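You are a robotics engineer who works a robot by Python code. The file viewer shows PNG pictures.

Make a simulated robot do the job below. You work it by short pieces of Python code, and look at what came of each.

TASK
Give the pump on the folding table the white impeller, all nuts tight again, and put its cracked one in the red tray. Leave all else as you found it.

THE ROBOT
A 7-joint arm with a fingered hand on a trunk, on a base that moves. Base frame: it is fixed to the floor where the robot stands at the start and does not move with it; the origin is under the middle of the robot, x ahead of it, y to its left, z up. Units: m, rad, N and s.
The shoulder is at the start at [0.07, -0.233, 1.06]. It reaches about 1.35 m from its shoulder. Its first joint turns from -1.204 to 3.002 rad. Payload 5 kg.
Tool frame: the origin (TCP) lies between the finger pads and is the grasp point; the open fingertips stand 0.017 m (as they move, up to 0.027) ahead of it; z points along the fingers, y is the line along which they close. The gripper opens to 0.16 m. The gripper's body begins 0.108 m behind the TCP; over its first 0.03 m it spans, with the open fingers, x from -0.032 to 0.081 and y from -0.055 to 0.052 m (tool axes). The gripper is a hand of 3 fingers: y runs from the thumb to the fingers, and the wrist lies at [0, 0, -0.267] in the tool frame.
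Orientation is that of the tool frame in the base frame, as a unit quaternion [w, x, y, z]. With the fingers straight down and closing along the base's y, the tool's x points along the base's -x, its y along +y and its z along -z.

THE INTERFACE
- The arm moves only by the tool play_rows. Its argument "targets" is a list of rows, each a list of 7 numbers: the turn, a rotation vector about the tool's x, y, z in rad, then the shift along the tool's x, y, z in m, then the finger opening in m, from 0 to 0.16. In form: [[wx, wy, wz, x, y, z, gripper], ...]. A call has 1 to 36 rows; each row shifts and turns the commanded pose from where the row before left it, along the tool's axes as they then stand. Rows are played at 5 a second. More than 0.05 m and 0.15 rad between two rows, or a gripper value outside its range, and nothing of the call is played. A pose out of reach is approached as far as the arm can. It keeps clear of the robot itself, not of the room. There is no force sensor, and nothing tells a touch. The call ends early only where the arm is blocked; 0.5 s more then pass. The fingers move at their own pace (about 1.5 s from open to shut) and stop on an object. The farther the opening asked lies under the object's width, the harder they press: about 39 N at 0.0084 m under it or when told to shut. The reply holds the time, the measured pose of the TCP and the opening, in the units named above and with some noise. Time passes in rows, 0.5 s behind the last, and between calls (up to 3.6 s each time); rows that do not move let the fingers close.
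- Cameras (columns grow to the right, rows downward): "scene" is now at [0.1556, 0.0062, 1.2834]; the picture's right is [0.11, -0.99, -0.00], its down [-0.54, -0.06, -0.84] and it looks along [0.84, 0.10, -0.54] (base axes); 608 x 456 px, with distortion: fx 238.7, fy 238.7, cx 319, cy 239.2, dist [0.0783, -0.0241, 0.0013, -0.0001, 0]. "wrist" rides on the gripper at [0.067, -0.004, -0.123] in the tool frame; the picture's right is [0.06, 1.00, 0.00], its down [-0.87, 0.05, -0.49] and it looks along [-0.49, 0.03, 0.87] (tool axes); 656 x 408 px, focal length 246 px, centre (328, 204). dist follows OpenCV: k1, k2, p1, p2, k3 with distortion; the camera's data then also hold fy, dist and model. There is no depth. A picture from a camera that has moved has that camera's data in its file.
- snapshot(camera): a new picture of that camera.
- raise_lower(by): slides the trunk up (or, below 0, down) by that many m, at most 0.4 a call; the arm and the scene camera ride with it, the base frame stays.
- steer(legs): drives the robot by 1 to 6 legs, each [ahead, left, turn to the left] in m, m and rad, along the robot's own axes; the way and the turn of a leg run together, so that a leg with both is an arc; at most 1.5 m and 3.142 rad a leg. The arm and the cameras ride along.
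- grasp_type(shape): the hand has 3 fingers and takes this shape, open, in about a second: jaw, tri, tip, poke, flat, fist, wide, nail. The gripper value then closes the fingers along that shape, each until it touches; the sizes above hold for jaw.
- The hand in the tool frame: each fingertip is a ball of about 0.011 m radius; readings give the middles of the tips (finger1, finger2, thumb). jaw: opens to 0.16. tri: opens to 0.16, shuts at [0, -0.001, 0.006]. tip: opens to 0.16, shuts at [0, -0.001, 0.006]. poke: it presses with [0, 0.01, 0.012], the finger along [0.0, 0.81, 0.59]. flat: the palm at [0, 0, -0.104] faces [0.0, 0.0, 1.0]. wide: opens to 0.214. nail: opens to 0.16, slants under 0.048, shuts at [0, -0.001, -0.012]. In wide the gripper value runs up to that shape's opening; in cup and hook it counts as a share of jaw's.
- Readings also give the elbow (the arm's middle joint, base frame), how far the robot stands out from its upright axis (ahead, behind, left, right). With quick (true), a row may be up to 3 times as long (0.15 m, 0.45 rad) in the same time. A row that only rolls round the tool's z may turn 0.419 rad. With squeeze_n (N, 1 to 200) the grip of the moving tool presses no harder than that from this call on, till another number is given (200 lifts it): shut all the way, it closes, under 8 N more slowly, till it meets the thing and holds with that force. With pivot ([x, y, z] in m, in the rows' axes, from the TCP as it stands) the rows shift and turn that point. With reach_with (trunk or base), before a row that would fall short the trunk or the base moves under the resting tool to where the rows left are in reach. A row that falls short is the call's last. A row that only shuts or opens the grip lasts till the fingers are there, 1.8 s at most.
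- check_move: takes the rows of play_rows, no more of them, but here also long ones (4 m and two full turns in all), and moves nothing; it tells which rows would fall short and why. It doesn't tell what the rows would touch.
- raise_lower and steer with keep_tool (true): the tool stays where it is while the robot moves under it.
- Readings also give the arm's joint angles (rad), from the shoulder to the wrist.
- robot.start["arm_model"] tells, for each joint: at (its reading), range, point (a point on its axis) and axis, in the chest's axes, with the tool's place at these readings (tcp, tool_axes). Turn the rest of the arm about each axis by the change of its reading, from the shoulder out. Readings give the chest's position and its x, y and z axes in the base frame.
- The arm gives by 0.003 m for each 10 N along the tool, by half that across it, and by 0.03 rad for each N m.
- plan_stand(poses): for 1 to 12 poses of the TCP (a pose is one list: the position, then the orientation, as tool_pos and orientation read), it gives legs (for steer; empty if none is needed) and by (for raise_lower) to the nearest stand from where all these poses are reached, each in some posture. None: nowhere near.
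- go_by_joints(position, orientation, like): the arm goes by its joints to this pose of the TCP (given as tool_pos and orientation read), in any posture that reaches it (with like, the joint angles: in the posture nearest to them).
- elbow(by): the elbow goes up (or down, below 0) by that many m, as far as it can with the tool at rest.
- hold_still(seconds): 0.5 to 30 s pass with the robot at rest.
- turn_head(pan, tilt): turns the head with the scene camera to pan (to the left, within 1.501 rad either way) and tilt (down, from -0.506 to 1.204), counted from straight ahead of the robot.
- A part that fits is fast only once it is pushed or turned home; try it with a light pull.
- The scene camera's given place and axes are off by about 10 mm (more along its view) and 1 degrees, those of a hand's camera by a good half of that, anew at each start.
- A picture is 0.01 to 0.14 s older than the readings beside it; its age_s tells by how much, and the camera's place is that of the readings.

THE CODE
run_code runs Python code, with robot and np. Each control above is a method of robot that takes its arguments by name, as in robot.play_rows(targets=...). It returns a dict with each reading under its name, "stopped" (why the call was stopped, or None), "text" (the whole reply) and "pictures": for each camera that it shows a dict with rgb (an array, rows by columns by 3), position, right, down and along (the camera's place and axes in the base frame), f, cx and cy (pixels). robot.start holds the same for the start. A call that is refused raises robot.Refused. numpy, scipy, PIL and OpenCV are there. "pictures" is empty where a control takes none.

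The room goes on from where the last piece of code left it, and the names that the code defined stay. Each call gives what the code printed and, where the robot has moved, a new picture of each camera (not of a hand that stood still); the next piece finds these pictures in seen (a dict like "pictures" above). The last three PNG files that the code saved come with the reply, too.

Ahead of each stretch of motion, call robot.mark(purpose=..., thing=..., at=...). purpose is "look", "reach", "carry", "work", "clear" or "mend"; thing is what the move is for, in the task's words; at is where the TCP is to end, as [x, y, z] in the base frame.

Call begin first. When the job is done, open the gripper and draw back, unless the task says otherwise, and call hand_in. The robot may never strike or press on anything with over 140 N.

Request:
begin()

```text
The code runs in /workdir/runs/start0.
t: 0.0
tool_pos: [0.6271, -0.2967, 1.0668]
orientation: [0.0, 0.001, 1.0, 0.001]
gripper_width: 0.1602
shape: jaw
fingertips: [[0.015, 0.0903, 0.0071], [-0.0149, 0.0902, 0.0059], [0.0003, -0.0913, 0.005]]
joint angles: [2.613, 0.752, -2.19, 1.99, -1.461, 0.707, 1.042]
elbow: [0.3043, -0.5941, 1.4211]
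trunk travel left (down, up): [-0.45, 0.49]
robot x, y, heading: [-0.0005, -0.0011, 0.004]
stands out: [0.693, 0.28, 0.28, 0.697]
chest position: [0.0033, -0.0038, 1.0603]
chest axes: [[1.0, 0.0, -0.0033], [0.0, 1.0, 0.0043], [0.0033, -0.0043, 1.0]]
head pan, tilt: [0.115, 0.569]
at 0 s; pictures: scene, wrist
```

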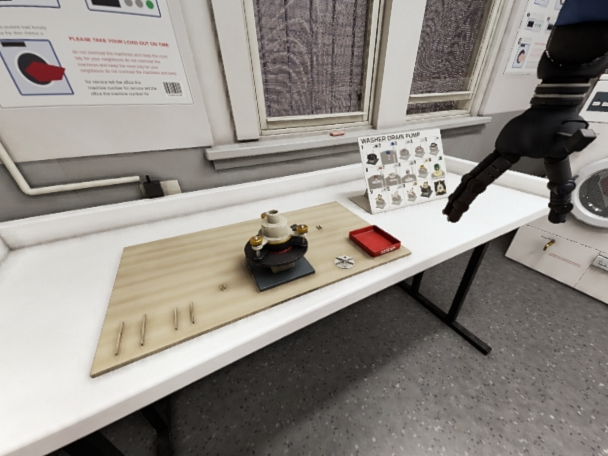

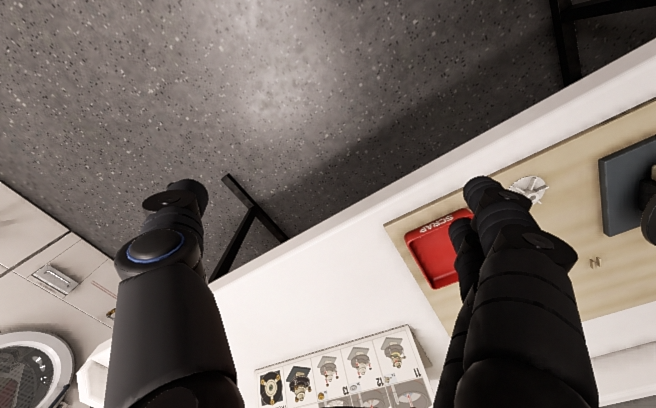

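```python
import numpy as np, cv2
from PIL import Image
print(robot.start.keys())
for k,v in robot.start.items():
    if k not in('pictures','text'): print(k,v)
for c,p in robot.start['pictures'].items():
    print(c,{k:v for k,v in p.items() if k!='rgb'})
def crop(p,box,s,name):
    im=Image.fromarray(p['rgb'] if isinstance(p,dict) else p).crop(box)
    im=im.resize((int(im.width*s),int(im.height*s)),Image.LANCZOS); im.save(name)
p=robot.start['pictures']['scene']
crop(p,(200,180,420,310),5,'a.png')
crop(p,(340,120,470,220),8,'b.png')
crop(robot.start['pictures']['wrist'],(230,310,450,408),5,'c.png')
```

```text
dict_keys(['stopped', 'text', 't', 'tool_pos', 'orientation', 'gripper_width', 'shape', 'fingertips', 'joint angles', 'elbow', 'trunk travel left (down, up)', 'robot x, y, heading', 'stands out', 'chest position', 'chest axes', 'head pan, tilt', 'pictures', 'arm_model'])
stopped None
t 0.0
tool_pos [0.6271, -0.2967, 1.0668]
orientation [0.0, 0.001, 1.0, 0.001]
gripper_width 0.1602
shape jaw
fingertips [[0.015, 0.0903, 0.0071], [-0.0149, 0.0902, 0.0059], [0.0003, -0.0913, 0.005]]
joint angles [2.613, 0.752, -2.19, 1.99, -1.461, 0.707, 1.042]
elbow [0.3043, -0.5941, 1.4211]
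trunk travel left (down, up) [-0.45, 0.49]
robot x, y, heading [-0.0005, -0.0011, 0.004]
stands out [0.693, 0.28, 0.28, 0.697]
chest position [0.0033, -0.0038, 1.0603]
chest axes [[1.0, 0.0, -0.0033], [0.0, 1.0, 0.0043], [0.0033, -0.0043, 1.0]]
head pan, tilt [0.115, 0.569]
arm_model {'at': [2.61276, 0.75171, -2.19004, 1.9895, -1.46067, 0.70703, 1.04126], 'range': [[-1.15192, 2.96706], [-0.40143, 2.56563], [-2.56563, 2.56563], [0.03491, 2.51327], [-1.46608, 1.46608], [-2.00713, 2.00713], [-3.00197, 3.00197]], 'point': [[0.0665, -0.1408, 0.0014], [0.0665, -0.2287, 0.0017], [0.1282, -0.3433, 0.1087], [0.3017, -0.5882, 0.3654], [0.5658, -0.2544, 0.3532], [0.619, -0.2859, 0.2821], [0.6193, -0.2863, 0.2271]], 'axis': [[0.0, -1.0, 0.0043], [0.8651, -0.0021, -0.5016], [0.3664, -0.6802, 0.6349], [-0.5057, 0.4272, 0.7495], [0.6523, -0.3792, 0.6562], [0.5056, 0.8628, -0.004], [0.0055, -0.0079, -1.0]], 'slides': [False, False, False, False, False, False, False], 'tcp': [0.6204, -0.288, 0.0154], 'tool_axes': [[-1.0, 0.0004, -0.0055], [0.0005, 1.0, -0.0079], [0.0055, -0.0079, -1.0]]}
scene {'position': array([0.1556, 0.0062, 1.2834]), 'right': array([ 0.1142, -0.9934, -0.0046]), 'down': array([-0.538 , -0.0579, -0.841 ]), 'along': array([ 0.8352,  0.0985, -0.5411]), 'f': 238.7, 'cx': 319.0, 'cy': 239.2, 'fy': 238.7, 'dist': array([ 0.0783, -0.0241,  0.0013, -0.0001,  0.    ]), 'model': 'radial', 'age_s': 0.026}
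wrist {'position': array([ 0.5619, -0.3026,  1.1917]), 'right': array([-0.062 ,  0.9981,  0.0017]), 'down': array([0.8704, 0.0532, 0.4894]), 'along': array([ 0.4885,  0.0319, -0.8721]), 'f': 246.1, 'cx': 328.0, 'cy': 204.0, 'age_s': 0.024}
at 0 s; pictures: a.png, b.png, c.png
```

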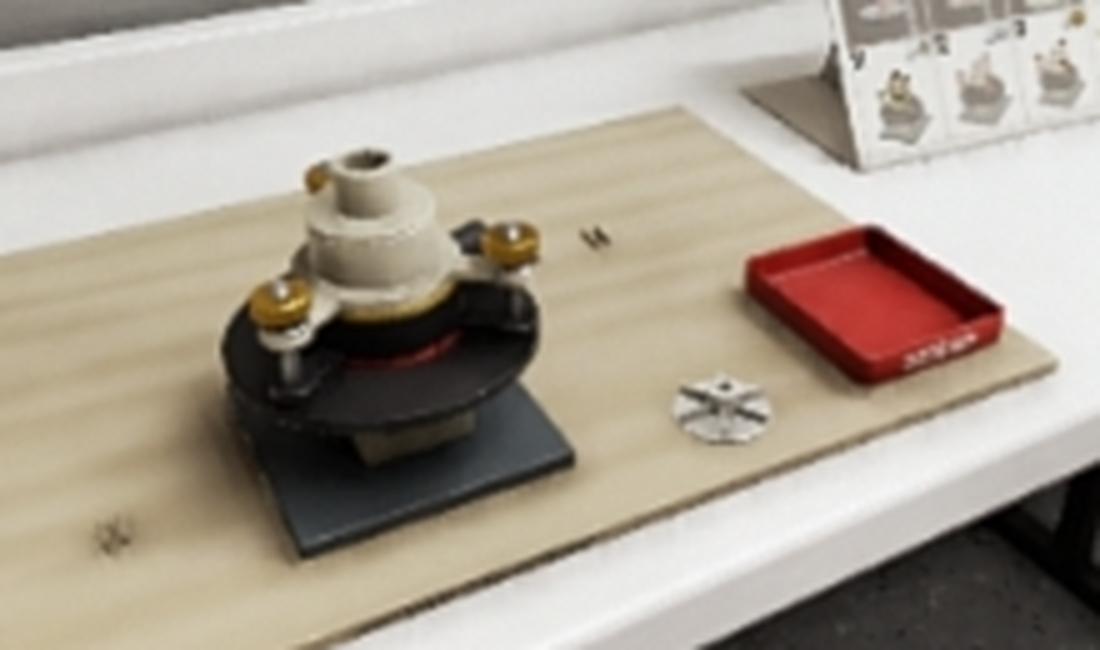

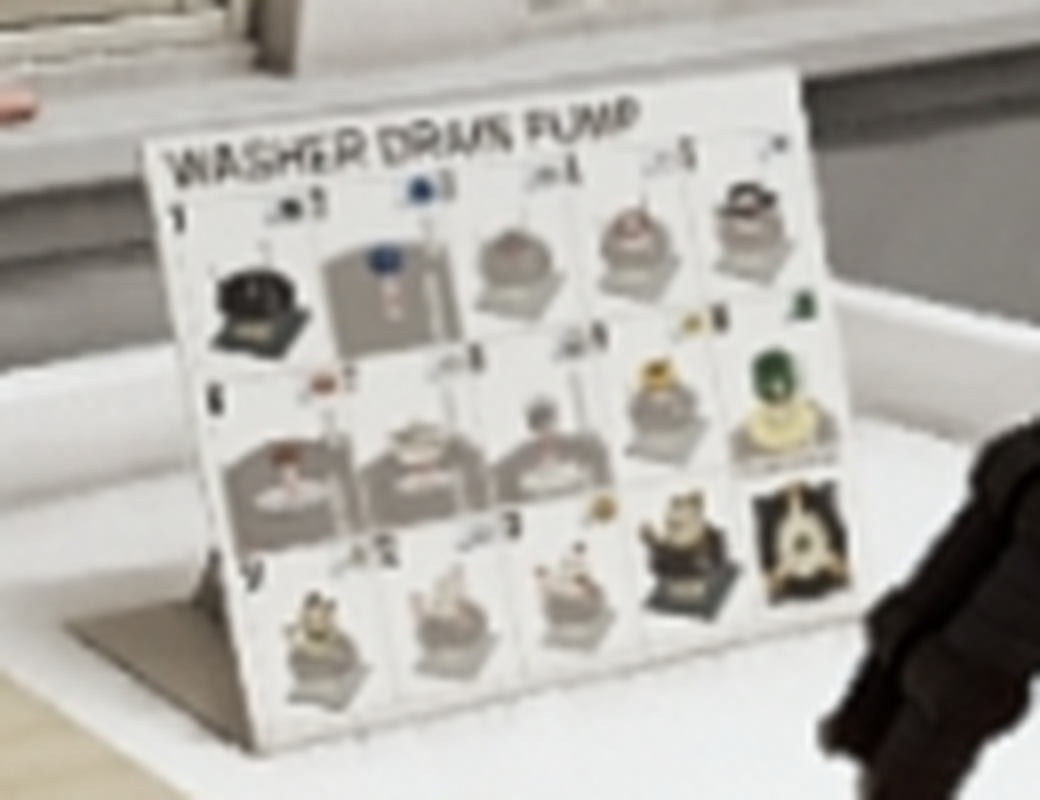

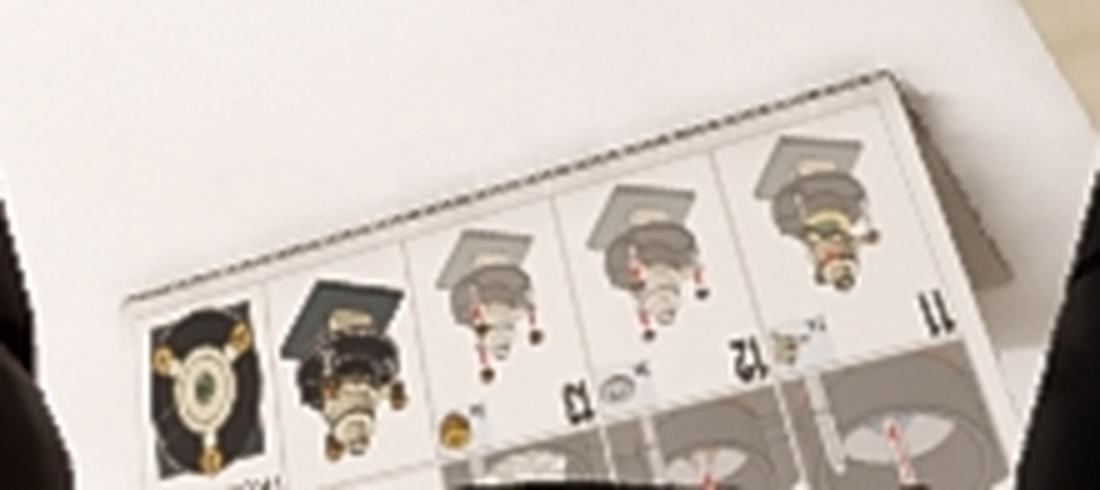

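```python
from scipy.spatial.transform import Rotation as Rot
np.set_printoptions(precision=4,suppress=True,linewidth=160)
def Kmat(p): return np.array([[p['f'],0,p['cx']],[0,p.get('fy',p['f']),p['cy']],[0,0,1.]])
def Rcam(p):
    M=np.array([p['right'],p['down'],p['along']]).T
    u,s,vt=np.linalg.svd(M); return u@vt
def ray(p,uv):
    d=p.get('dist',None)
    x=cv2.undistortPoints(np.array([[uv]],float),Kmat(p),None if d is None else np.array(d,float))[0,0]
    v=Rcam(p)@np.array([x[0],x[1],1.]); return np.array(p['position'],float),v/np.linalg.norm(v)
def onz(p,uv,z):
    o,v=ray(p,uv); return o+v*(z-o[2])/v[2]
def proj(p,X):
    X=np.atleast_2d(np.array(X,float)); c=(X-p['position'])@Rcam(p)
    d=p.get('dist',None)
    uv,_=cv2.projectPoints(c,np.zeros(3),np.zeros(3),Kmat(p),None if d is None else np.array(d,float))
    return uv[:,0]
def tri(obs):
    A=np.zeros((3,3));b=np.zeros(3)
    for p,uv in obs:
        o,v=ray(p,uv);M=np.eye(3)-np.outer(v,v);A+=M;b+=M@o
    X=np.linalg.solve(A,b); return X,[np.round(proj(p,X)[0]-uv,1) for p,uv in obs]
S0=robot.start['pictures']['scene'];W0=robot.start['pictures']['wrist']
for n,a,b in [('imp',(344.5,261.5),(529,190)),('boardcorner',(411.5,253),(383.5,224)),('small',(319,228),(595,263)),('platecorner',(315,271.5),(598,160)),('cardcorner',(372.5,214),(408,324))]:
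    print(n,tri([(S0,a),(W0,b)]))
crop(W0,(380,130,656,330),4,'a.png')
crop(S0,(80,260,260,390),6,'b.png')
```

```text
imp (array([ 0.6995, -0.0005,  0.8651]), [array([-0.6, -1.3]), array([-2. , -2.3])])
boardcorner (array([ 0.7789, -0.2   ,  0.8539]), [array([-0.9, -1.3]), array([-1.6, -2.4])])
small (array([0.7742, 0.0805, 0.9295]), [array([-0.5, -2. ]), array([-3.6, -4.1])])
platecorner (array([0.6504, 0.0775, 0.8619]), [array([-0.6, -1.3]), array([-2.1, -2.1])])
cardcorner (array([ 1.028 , -0.1036,  0.8564]), [array([-0.3, -1. ]), array([-0.9, -2.1])])
at 0 s; pictures: a.png, b.png
```

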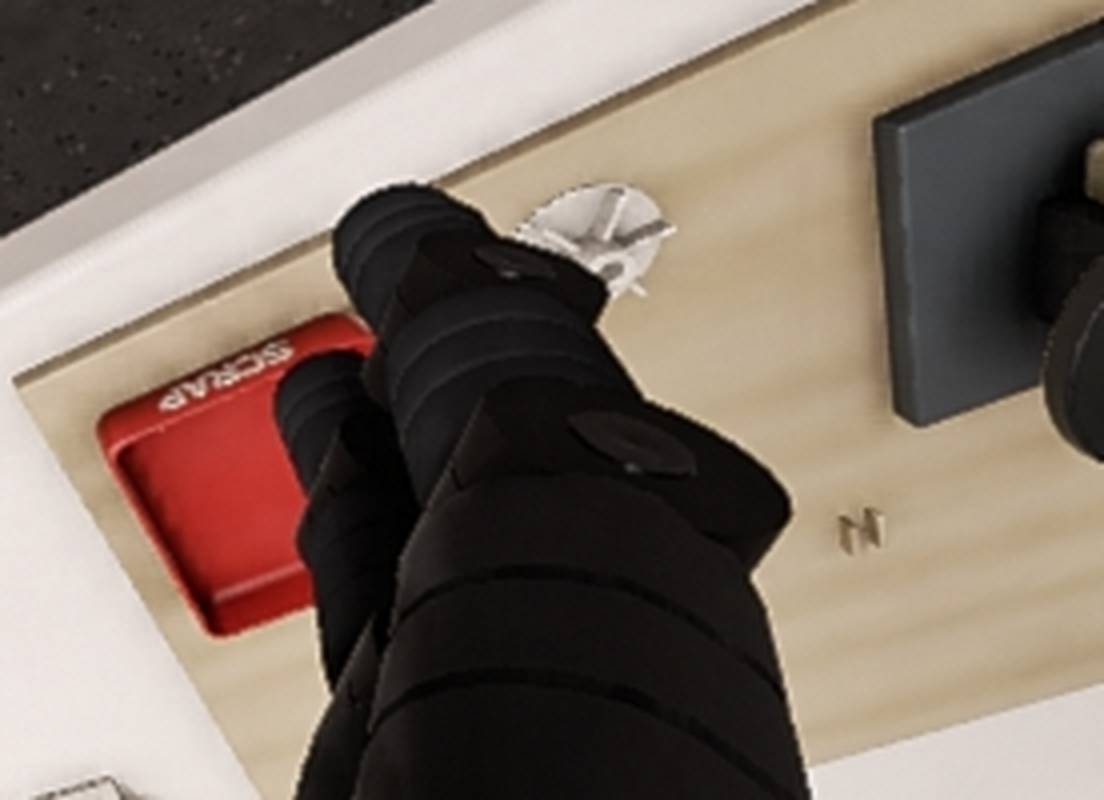

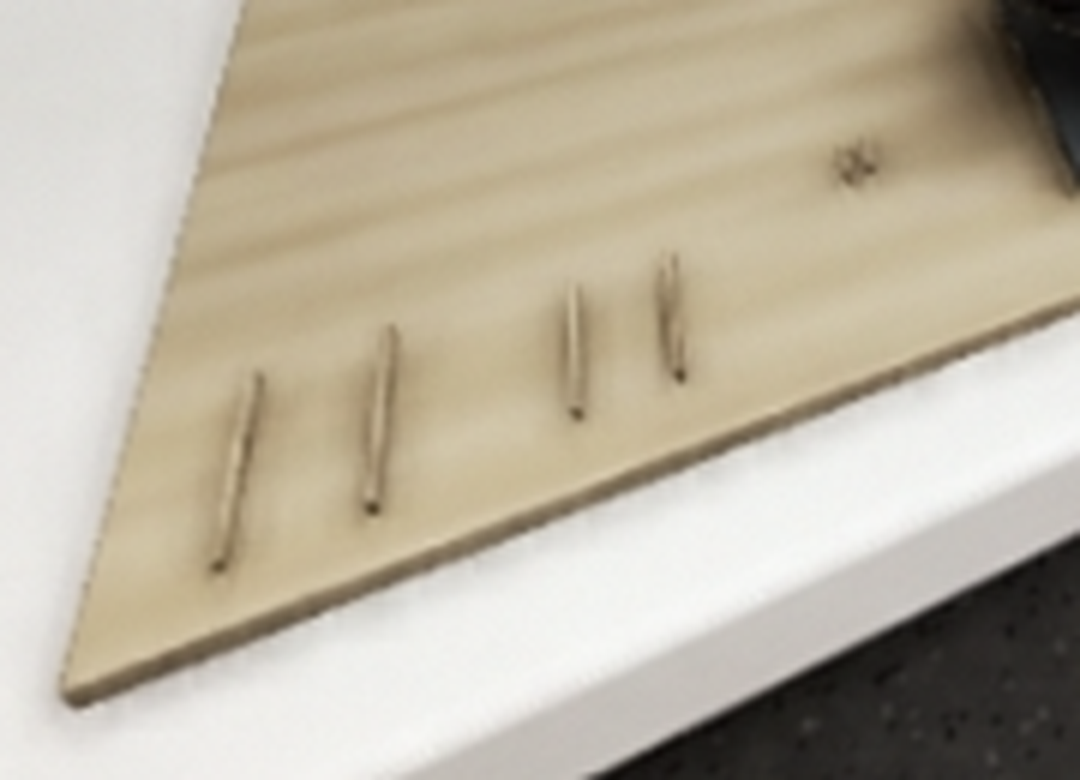

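```python
z=0.856
for n,uv in [('board FL',(91,375)),('board FR',(411.5,253)),('board BL',(124,247)),('board BR',(336,201)),('plate FL',(260,290)),('plate FR',(315,272)),('small L',(223,287)),('small R',(319,228)),('rail1',(117,354)),('rail1b',(123,322)),('rail2',(142,345)),('rail2b',(145,314)),('rail3',(176,329)),('rail3b',(175.5,307)),('rail4',(193,323)),('rail4b',(191,302)),('tray FL',(374,256)),('tray FR',(400,247)),('imp',(344.5,262)),('card L',(372.5,214)),('card R',(447,197))]:
    print(n,onz(S0,uv,z))
for uv in [(20,447),(150,392),(300,322),(450,252),(545,208)]: print('edge',onz(S0,uv,0.848))
for zz in (0.93,0.95,0.97): print([onz(S0,uv,zz) for uv in [(256,240),(302,228),(264,215),(272,212)]])
print('foot',onz(S0,(488,352),0),onz(S0,(400,285),0),onz(S0,(165,440),0))
crop(S0,(0,0,608,456),2,'a.png')
```

```text
board FL [0.3476 0.4232 0.856 ]
board FR [ 0.7693 -0.2003  0.856 ]
board BL [0.7088 0.672  0.856 ]
board BR [1.1313 0.0452 0.856 ]
plate FL [0.569  0.2027 0.856 ]
plate FR [0.6502 0.076  0.856 ]
small L [0.5703 0.2976 0.856 ]
small R [0.8887 0.0924 0.856 ]
rail1 [0.3864 0.4107 0.856 ]
rail1b [0.4529 0.4566 0.856 ]
rail2 [0.407  0.3789 0.856 ]
rail2b [0.4761 0.4268 0.856 ]
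rail3 [0.4458 0.3372 0.856 ]
rail3b [0.4999 0.3741 0.856 ]
rail4 [0.4625 0.3112 0.856 ]
rail4b [0.5169 0.3482 0.856 ]
tray FL [ 0.7414 -0.0887  0.856 ]
tray FR [ 0.7979 -0.172   0.856 ]
imp [ 0.7029 -0.0027  0.856 ]
card L [ 1.0198 -0.1041  0.856 ]
card R [ 1.2182 -0.438   0.856 ]
edge [0.2483 0.4416 0.848 ]
edge [0.3342 0.3102 0.848 ]
edge [0.4924 0.0886 0.848 ]
edge [ 0.7993 -0.3189  0.848 ]
edge [ 1.1522 -0.7783  0.848 ]
[array([0.6789, 0.2401, 0.93  ]), array([0.7564, 0.1274, 0.93  ]), array([0.826 , 0.2642, 0.93  ]), array([0.8502, 0.2446, 0.93  ])]
[array([0.6493, 0.2269, 0.95  ]), array([0.7224, 0.1206, 0.95  ]), array([0.7881, 0.2496, 0.95  ]), array([0.8109, 0.2311, 0.95  ])]
[array([0.6197, 0.2136, 0.97  ]), array([0.6884, 0.1137, 0.97  ]), array([0.7502, 0.235 , 0.97  ]), array([0.7716, 0.2176, 0.97  ])]
foot [ 1.0845 -0.8299  0.    ] [ 1.5662 -0.4431  0.    ] [0.5148 0.707  0.    ]
at 0 s; pictures: a.png
```

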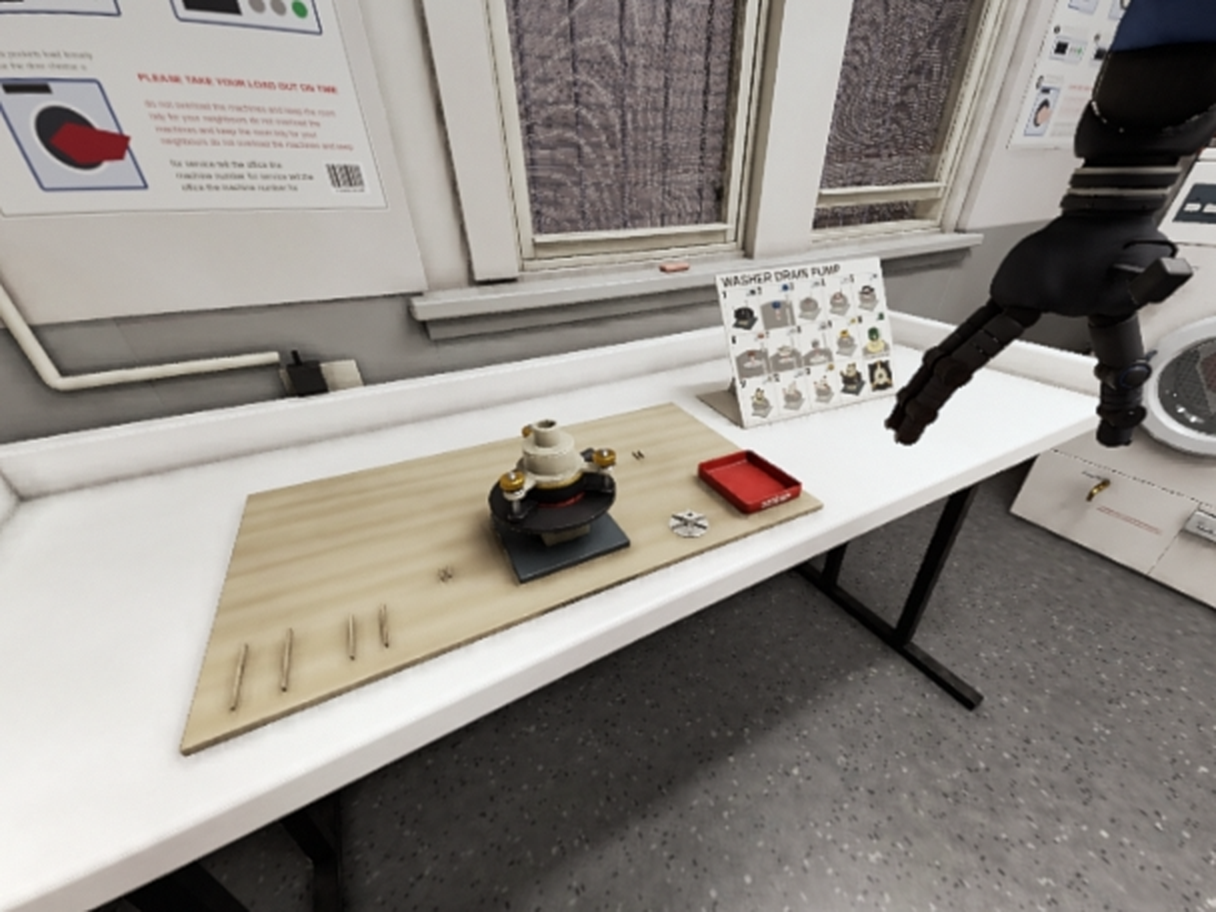

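```python
from scipy.optimize import least_squares
AM=robot.start['arm_model']
q0=np.array(AM['at']);RNG=np.array(AM['range']);PT=np.array(AM['point']);AX=np.array(AM['axis']);AX/=np.linalg.norm(AX,axis=1)[:,None]
T0p=np.array(AM['tcp']);T0R=Rot.from_matrix(np.array(AM['tool_axes']).T).as_matrix()
def fk(q,allp=False):
    R=np.eye(3);t=np.zeros(3);pts=[]
    for i in range(7):
        pts.append(R@PT[i]+t)
        Ri=Rot.from_rotvec(AX[i]*(q[i]-q0[i])).as_matrix(); ti=PT[i]-Ri@PT[i]
        t=R@ti+t;R=R@Ri
    if allp: return R@T0p+t,R@T0R,np.array(pts)
    return R@T0p+t,R@T0R
def q2R(q): return Rot.from_quat([q[1],q[2],q[3],q[0]]).as_matrix()
def R2q(R):
    x,y,z,w=Rot.from_matrix(R).as_quat(); return [float(w),float(x),float(y),float(z)]
def Rdown(yaw): return Rot.from_euler('z',yaw).as_matrix()@np.diag([-1.,1,-1])
def ik(p,R,qi,w=0.003):
    def f(q):
        a,b=fk(q); return np.r_[a-p,0.3*Rot.from_matrix(b@R.T).as_rotvec(),w*(q-qi)]
    s=least_squares(f,np.clip(qi,RNG[:,0]+1e-3,RNG[:,1]-1e-3),bounds=(RNG[:,0],RNG[:,1])); return s.x,np.linalg.norm(s.fun[:6])
for dz in (0.1,0,-0.1,-0.2):
  print('trunk',dz)
  for p in [(0.66,-0.23,0.98),(0.56,-0.23,0.98),(0.56,0.12,0.87),(0.46,0.12,0.87),(0.6,-0.54,0.87),(0.85,-0.1,0.87)]:
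    q,e=ik(np.array(p)-[0,0,1.06+dz],Rdown(0),q0)
    print(p,q.round(2),round(e,4),(fk(q,True)[2][3]+[0,0,1.06+dz]).round(2))
poses=[list(p)+R2q(Rdown(0.595)) for p in [(0.67,0.18,0.98),(0.43,0.42,0.87),(0.8,-0.1,0.87),(0.89,0.09,0.87),(0.7,0.4,0.87)]]
print(robot.plan_stand(poses=poses)['text'])
```

```text
trunk 0.1
(0.66, -0.23, 0.98) [ 2.31  0.71 -2.2   2.07 -1.22  0.43  1.26] 0.0 [ 0.41 -0.57  1.45]
(0.56, -0.23, 0.98) [ 2.38  0.79 -2.17  2.3  -1.21  0.42  1.42] 0.0 [ 0.37 -0.6   1.45]
(0.56, 0.12, 0.87) [ 2.04  0.14 -1.94  2.06 -1.09  0.28  1.9 ] 0.0 [ 0.57 -0.27  1.41]
(0.46, 0.12, 0.87) [ 2.07  0.1  -1.88  2.25 -1.06  0.23  2.13] 0.0001 [ 0.57 -0.25  1.42]
(0.6, -0.54, 0.87) [ 2.43  1.21 -2.52  2.01 -1.35  0.21  0.69] 0.0 [ 0.23 -0.74  1.31]
(0.85, -0.1, 0.87) [ 2.02  0.35 -2.2   1.55 -1.11  0.43  1.17] 0.0 [ 0.56 -0.39  1.38]
trunk 0
(0.66, -0.23, 0.98) [ 2.43  0.69 -2.16  2.   -1.31  0.59  1.2 ] 0.0 [ 0.38 -0.56  1.4 ]
(0.56, -0.23, 0.98) [ 2.52  0.78 -2.12  2.24 -1.3   0.61  1.36] 0.0 [ 0.33 -0.6   1.4 ]
(0.56, 0.12, 0.87) [ 2.17  0.18 -1.87  2.05 -1.12  0.44  1.89] 0.0 [ 0.53 -0.29  1.37]
(0.46, 0.12, 0.87) [ 2.21  0.16 -1.79  2.24 -1.07  0.43  2.12] 0.0001 [ 0.52 -0.28  1.39]
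(0.6, -0.54, 0.87) [ 2.6   1.17 -2.51  1.99 -1.47  0.34  0.66] 0.0 [ 0.22 -0.74  1.26]
(0.85, -0.1, 0.87) [ 2.13  0.34 -2.18  1.53 -1.19  0.55  1.13] 0.0 [ 0.53 -0.39  1.33]
trunk -0.1
(0.66, -0.23, 0.98) [ 2.55  0.64 -2.15  1.9  -1.42  0.73  1.08] 0.0 [ 0.35 -0.54  1.34]
(0.56, -0.23, 0.98) [ 2.63  0.74 -2.09  2.13 -1.41  0.77  1.24] 0.0 [ 0.29 -0.58  1.34]
(0.56, 0.12, 0.87) [ 2.3   0.2  -1.81  2.   -1.17  0.61  1.83] 0.0 [ 0.49 -0.3   1.33]
(0.46, 0.12, 0.87) [ 2.34  0.21 -1.72  2.18 -1.11  0.62  2.07] 0.0001 [ 0.47 -0.31  1.35]
(0.6, -0.54, 0.87) [ 2.74  1.06 -2.57  1.95 -1.47  0.47  0.65] 0.0243 [ 0.21 -0.71  1.22]
(0.85, -0.1, 0.87) [ 2.24  0.31 -2.18  1.46 -1.27  0.67  1.05] 0.0 [ 0.51 -0.37  1.28]
trunk -0.2
(0.66, -0.23, 0.98) [ 2.7   0.53 -2.26  1.75 -1.47  0.9   0.92] 0.0 [ 0.3  -0.49  1.3 ]
(0.56, -0.23, 0.98) [ 2.8   0.64 -2.2   1.98 -1.47  0.93  1.07] 0.0 [ 0.24 -0.54  1.3 ]
(0.56, 0.12, 0.87) [ 2.41  0.21 -1.78  1.9  -1.25  0.77  1.73] 0.0 [ 0.44 -0.31  1.27]
(0.46, 0.12, 0.87) [ 2.45  0.24 -1.67  2.08 -1.18  0.8   1.97] 0.0 [ 0.42 -0.32  1.29]
(0.6, -0.54, 0.87) [ 2.85  0.99 -2.57  1.89 -1.47  0.57  0.64] 0.0559 [ 0.19 -0.68  1.17]
(0.85, -0.1, 0.87) [ 2.34  0.25 -2.22  1.35 -1.37  0.82  0.93] 0.0001 [ 0.48 -0.34  1.23]
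legs: [[0.0, 0.0, 0.262]]
by: 0.0
at 0 s; pictures: scene, wrist
```

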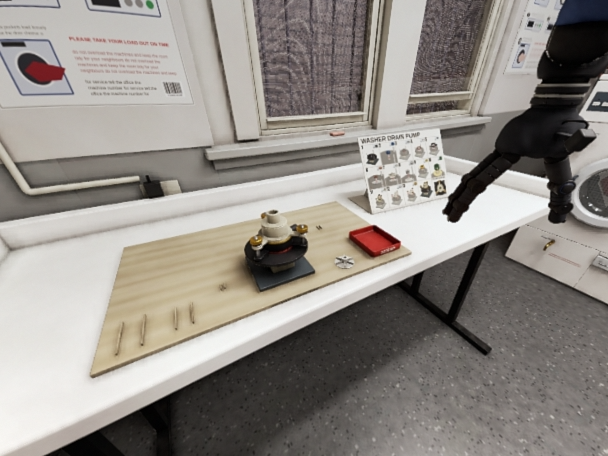

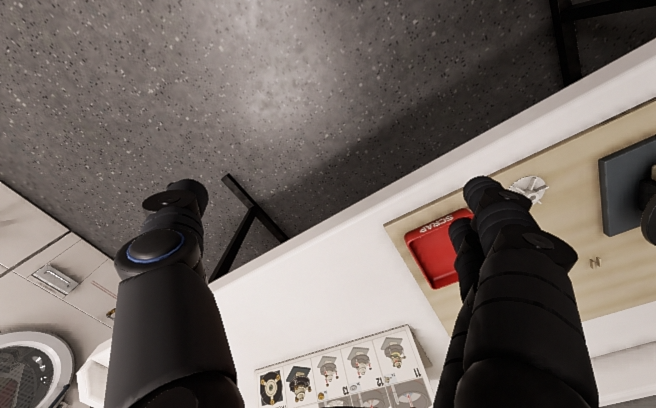

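```python
robot.mark(purpose='reach',thing='pump on the folding table',at=[0.827,0.02,1.067])
r=robot.steer(legs=[[0.113,-0.125,0.591]])
print(r['text'])
LAST=r
```

```text
t: 2.4
tool_pos: [0.8292, 0.0241, 1.0678]
orientation: [-0.002, -0.294, 0.956, 0.0]
gripper_width: 0.1603
shape: jaw
fingertips: [[0.0157, 0.0896, 0.006], [-0.0142, 0.09, 0.0064], [0.0003, -0.0913, 0.005]]
joint angles: [2.611, 0.752, -2.19, 1.988, -1.461, 0.709, 1.04]
elbow: [0.7327, -0.4042, 1.4189]
trunk travel left (down, up): [-0.45, 0.49]
robot x, y, heading: [0.1427, -0.0841, 0.592]
stands out: [0.694, 0.28, 0.28, 0.697]
chest position: [0.1482, -0.0856, 1.0588]
chest axes: [[0.8268, 0.5625, -0.0036], [-0.5625, 0.8268, 0.0044], [0.0055, -0.0016, 1.0]]
head pan, tilt: [0.115, 0.569]
at 2 s; pictures: scene, wrist
```

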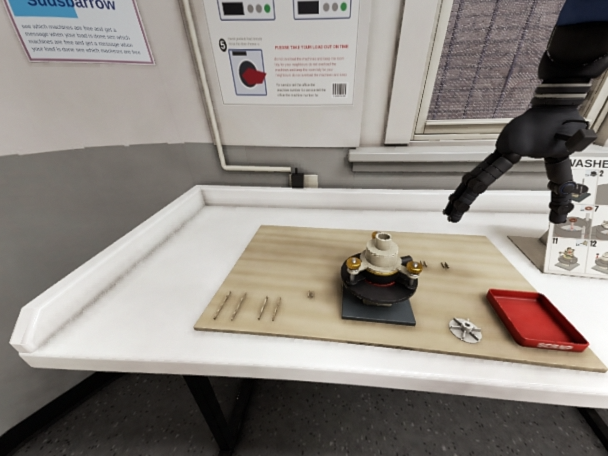

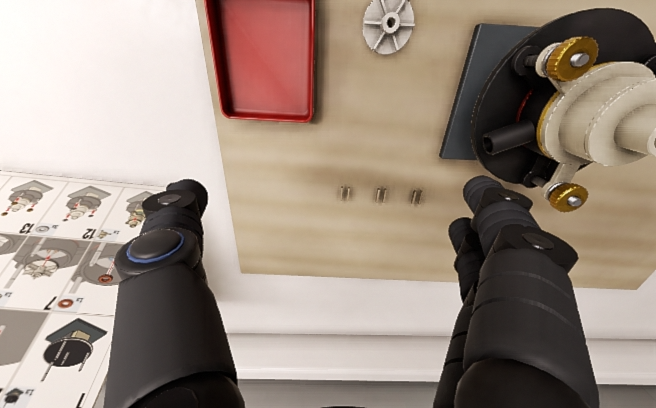

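```python
S1=seen['scene'];W1=seen['wrist']
def avgsnap(cam,n=4):
    ps=[robot.snapshot(camera=cam)['pictures'][cam] for i in range(n)]
    p=dict(ps[-1]); p['rgb']=np.mean([x['rgb'].astype(float) for x in ps],0).round().astype(np.uint8)
    for k in ('position','right','down','along'): p[k]=np.mean([x[k] for x in ps],0)
    return p
W1=avgsnap('wrist');S1=avgsnap('scene')
crop(W1,(426,0,656,230),4.5,'a.png')
im=Image.fromarray(W1['rgb']).crop((0,165,160,408)).rotate(180).resize((160*5,243*5),Image.LANCZOS);im.save('b.png')
crop(S1,(290,215,500,355),5.5,'c.png')
```

```text
at 2 s; pictures: a.png, b.png, c.png
```

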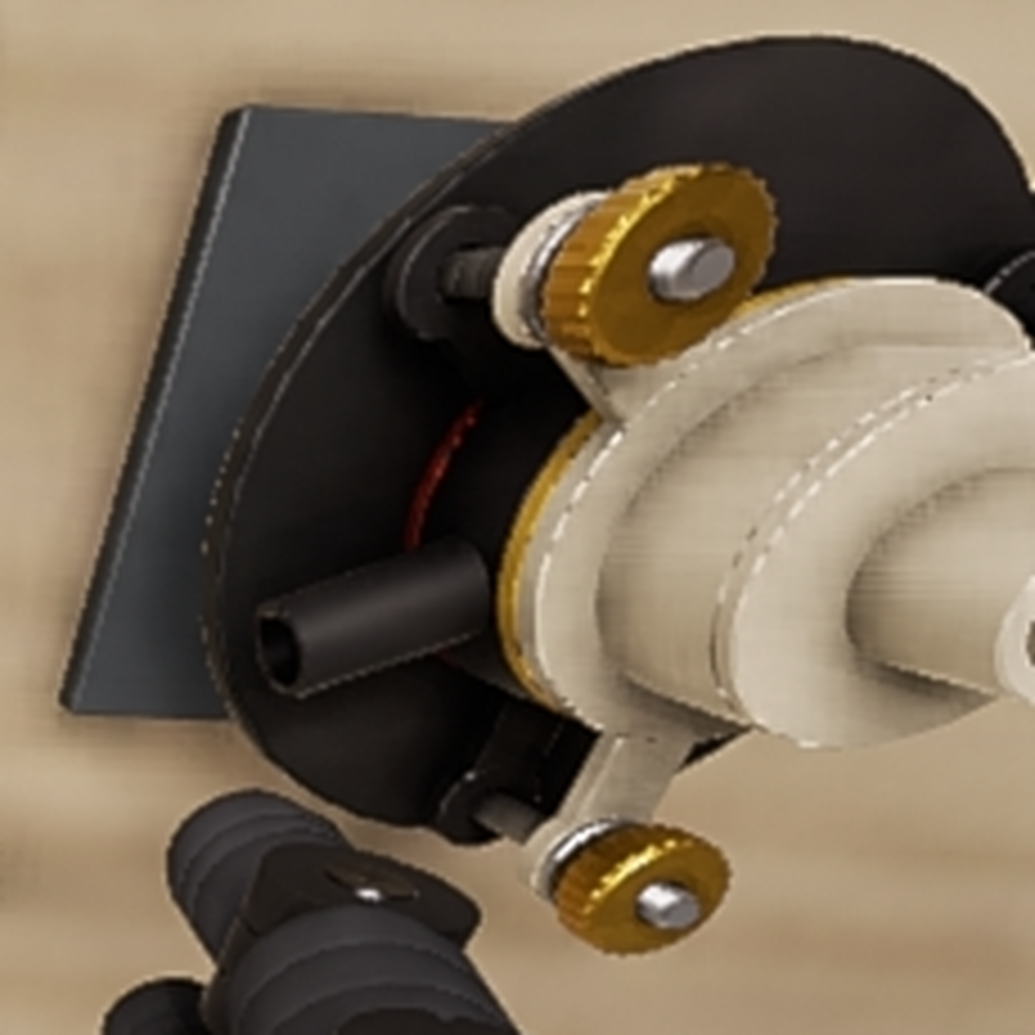

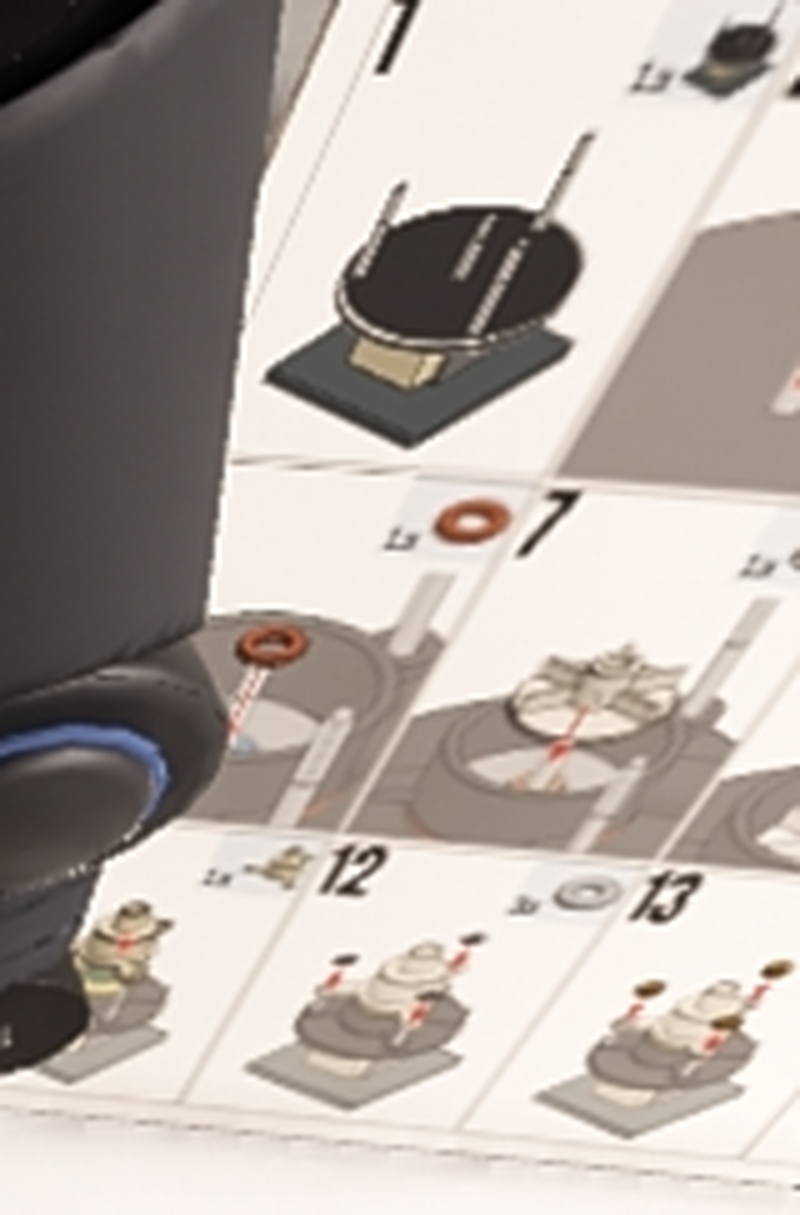

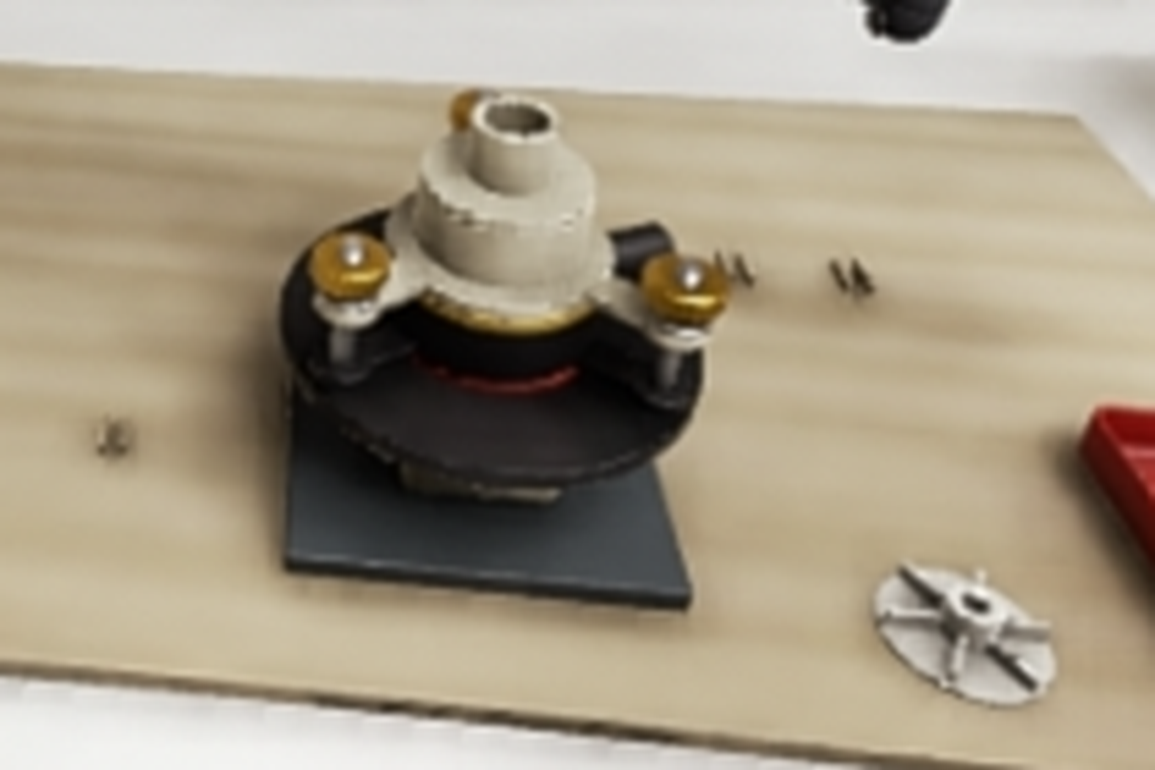

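```python
rs=[robot.snapshot(camera='wrist') for i in range(8)]
print(rs[0].keys())
print(np.std([r['pictures']['wrist']['position'] for r in rs],0),np.std([r['pictures']['wrist']['along'] for r in rs],0))
for r in rs[:4]:
    p=r['pictures']['wrist']; print(r.get('tool_pos'),r.get('orientation'),p['position'],p['along'],r.get('t'))
def c2p(box,s,xy): return np.array([box[0]+(xy[0]+0.5)/s-0.5,box[1]+(xy[1]+0.5)/s-0.5])
bW=(426,0);bS=(290,215);bS0=(200,180)
print('studR',tri([(W1,c2p(bW,4.5,(711,264))),(S1,c2p(bS,5.5,(692,268))),(S0,c2p(bS0,5,(517,231)))]))
print('studL',tri([(S1,c2p(bS,5.5,(353,246))),(S0,c2p(bS0,5,(281,288)))]))
print('studB',onz(W1,c2p(bW,4.5,(680,912)),0.985))
print('top',tri([(S1,c2p(bS,5.5,(517,116))),(S0,c2p(bS0,5,(364,159)))]))
print('imp',tri([(W1,(391.5,21.5)),(S1,c2p(bS,5.5,(977,601))),(S0,c2p(bS0,5,(724,385)))]))
```

```text
dict_keys(['stopped', 'text', 'taken', 'pictures'])
[0. 0. 0.] [0. 0. 0.]
None None [ 0.779  -0.0183  1.1894] [ 0.3862  0.3015 -0.8717] None
None None [ 0.779  -0.0183  1.1894] [ 0.3862  0.3015 -0.8717] None
None None [ 0.779  -0.0183  1.1894] [ 0.3862  0.3015 -0.8717] None
None None [ 0.779  -0.0183  1.1894] [ 0.3862  0.3015 -0.8717] None
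studR (array([0.6678, 0.1106, 0.9916]), [array([-7.6, -7.5]), array([-0.9, -0.9]), array([-1.6, -1.1])])
studL (array([0.5991, 0.204 , 0.9918]), [array([0.1, 0.1]), array([-0.1, -0.1])])
studB [0.7233 0.2384 0.985 ]
top (array([0.6658, 0.1801, 1.0255]), [array([-0., -0.]), array([0., 0.])])
imp (array([0.7059, 0.0016, 0.8733]), [array([-5.3, -6.6]), array([-2.8, -1.7]), array([-1.1, -0.2])])
at 2 s; pictures: none, as the robot has not moved
```

```python
CMD={'p':np.array(LAST['tool_pos'],float),'R':q2R(LAST['orientation']),'g':0.16}
CMD['R']=Rdown(0.592+0.002)
LOG=[]
def yawof(R): return np.arctan2(-R[1,0],-R[0,0])
def rows_to(poses,start=None):
    s=start or CMD
    p,R=s['p'].copy(),s['R'].copy();rows=[]
    for (p2,R2,g) in poses:
        w=Rot.from_matrix(R.T@R2).as_rotvec();d=R.T@(np.array(p2)-p)
        rows.append([float(x) for x in (*w,*d,g)]);p,R=np.array(p2,float),R2
    return rows
def seg(a,b,n=None,vmax=0.04,wmax=0.14,ease=True):
    # a,b: (p,R,g)
    pa,Ra,ga=a;pb,Rb,gb=b;pa=np.array(pa,float);pb=np.array(pb,float)
    w=Rot.from_matrix(Ra.T@Rb).as_rotvec()
    k=1.35 if ease else 1
    if n is None: n=max(1,int(np.ceil(k*max(np.linalg.norm(pb-pa)/vmax,np.linalg.norm(w)/wmax))))
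    out=[]
    for i in range(1,n+1):
        s=i/n
        if ease: s=0.4*s+0.6*(3*s*s-2*s**3)
        out.append((pa+(pb-pa)*s,Ra@Rot.from_rotvec(w*s).as_matrix(),ga+(gb-ga)*s))
    return out
def cur(): return (CMD['p'].copy(),CMD['R'].copy(),CMD['g'])
def play(poses,verbose=True,**kw):
    global LAST
    for i in range(0,len(poses),36):
        ch=poses[i:i+36]
        r=robot.play_rows(targets=rows_to(ch),**kw);LAST=r
        CMD['p'],CMD['R'],CMD['g']=np.array(ch[-1][0],float),ch[-1][1],ch[-1][2]
        LOG.append((cur(),{k:v for k,v in r.items() if k!='pictures'}))
        if r['stopped']:
            print('STOPPED',r['stopped']);print(r['text']);break
    if verbose: rep(r)
    return r
def rep(r):
    e=np.array(r['tool_pos'])-CMD['p'];ew=Rot.from_matrix(q2R(r['orientation'])@CMD['R'].T).as_rotvec()
    print('t',r['t'],'pos',r['tool_pos'],'yaw %.1f'%np.degrees(yawof(q2R(r['orientation']))),'err mm',(e*1e3).round(1),'rot mrad',(ew*1e3).round(0),'w',r['gripper_width'],'q',r['joint angles'],'tips',r['fingertips'])
D=np.radians
robot.mark(purpose='reach',thing='front right nut',at=[0.668,0.111,1.06])
P=seg(cur(),([0.668,0.111,1.06],Rdown(D(70)),0.06))
print(robot.check_move(targets=rows_to(P))['text'])
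r=play(P)
print(r['text'])
```

```text
every row is in reach
fingertips at the last pose, as now bent (base frame): [[0.576, 0.126, 1.055], [0.587, 0.155, 1.055], [0.753, 0.079, 1.056]]
t 4.9 pos [0.664, 0.112, 1.0621] yaw 70.2 err mm [-4.   1.   2.1] rot mrad [-0.  7.  4.] w 0.0575 q [2.621, 0.59, -2.035, 2.182, -1.222, 0.794, 0.899] tips [[0.0148, 0.0388, 0.0059], [-0.0149, 0.0389, 0.0063], [0.0001, -0.0408, 0.0048]]
t: 4.9
tool_pos: [0.664, 0.112, 1.0621]
orientation: [-0.003, -0.575, 0.818, 0.002]
gripper_width: 0.0575
shape: jaw
fingertips: [[0.0148, 0.0388, 0.0059], [-0.0149, 0.0389, 0.0063], [0.0001, -0.0408, 0.0048]]
joint angles: [2.621, 0.59, -2.035, 2.182, -1.222, 0.794, 0.899]
elbow: [0.7057, -0.3299, 1.472]
joints allow a turn about the tool's z of: [2.094, -4.014]
trunk travel left (down, up): [-0.45, 0.49]
robot x, y, heading: [0.1424, -0.0841, 0.592]
stands out: [0.606, 0.28, 0.28, 0.616]
chest position: [0.1476, -0.0855, 1.06]
chest axes: [[0.8271, 0.5621, -0.0031], [-0.5621, 0.8271, 0.0033], [0.0045, -0.001, 1.0]]
head pan, tilt: [0.115, 0.569]
at 5 s; pictures: scene, wrist
```

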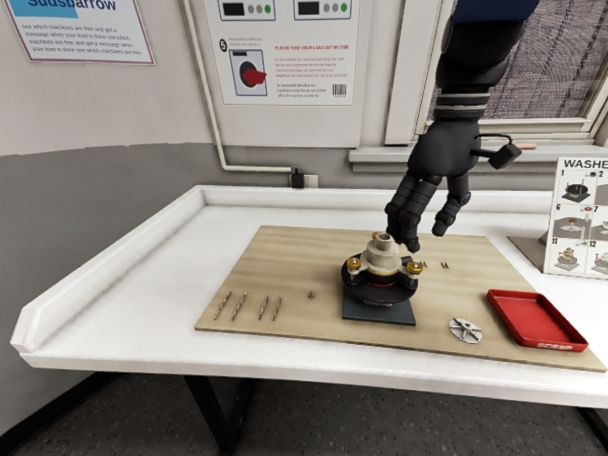

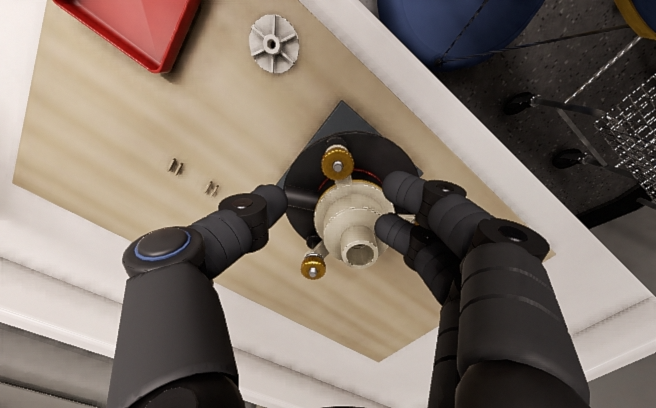

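```python
def settle(n=3,verbose=False):
    global LAST
    rs=[robot.hold_still(seconds=0.5) for i in range(n)];LAST=rs[-1]
    if verbose:
        for r in rs: print(r['t'],r['tool_pos'],r['orientation'],r['gripper_width'],r['joint angles'],r['chest position'])
    return rs
rs=settle(3,True)
W2=avgsnap('wrist');S2=avgsnap('scene')
print({k:v for k,v in W2.items() if k!='rgb'})
R=q2R(LAST['orientation']);print(R.T@(W2['position']-LAST['tool_pos']),R.T@Rcam(W2))
crop(W2,(240,90,460,300),5,'a.png')
crop(S2,(330,120,530,330),5,'b.png')
```

```text
5.4 [0.6644, 0.1116, 1.0619] [-0.003, -0.575, 0.818, 0.002] 0.0587 [2.621, 0.592, -2.035, 2.182, -1.222, 0.794, 0.899] [0.1477, -0.0855, 1.06]
5.9 [0.6644, 0.1116, 1.0618] [-0.003, -0.575, 0.818, 0.002] 0.0587 [2.621, 0.592, -2.035, 2.182, -1.222, 0.794, 0.899] [0.1477, -0.0856, 1.06]
6.4 [0.6644, 0.1116, 1.0618] [-0.003, -0.575, 0.818, 0.002] 0.0587 [2.621, 0.592, -2.035, 2.182, -1.222, 0.794, 0.899] [0.1477, -0.0856, 1.06]
{'position': array([0.6478, 0.0465, 1.1848]), 'right': array([-0.9601,  0.2795,  0.0057]), 'down': array([0.2465, 0.837 , 0.4885]), 'along': array([ 0.1317,  0.4705, -0.8725]), 'f': 246.1, 'cx': 328.0, 'cy': 204.0, 'age_s': 0.043}
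[ 0.0672 -0.0056 -0.1229] [[ 0.0621 -0.8698 -0.4896]
 [ 0.9981  0.0547  0.0295]
 [ 0.0011 -0.4904  0.8715]]
at 6 s; pictures: scene, wrist, a.png, b.png
```

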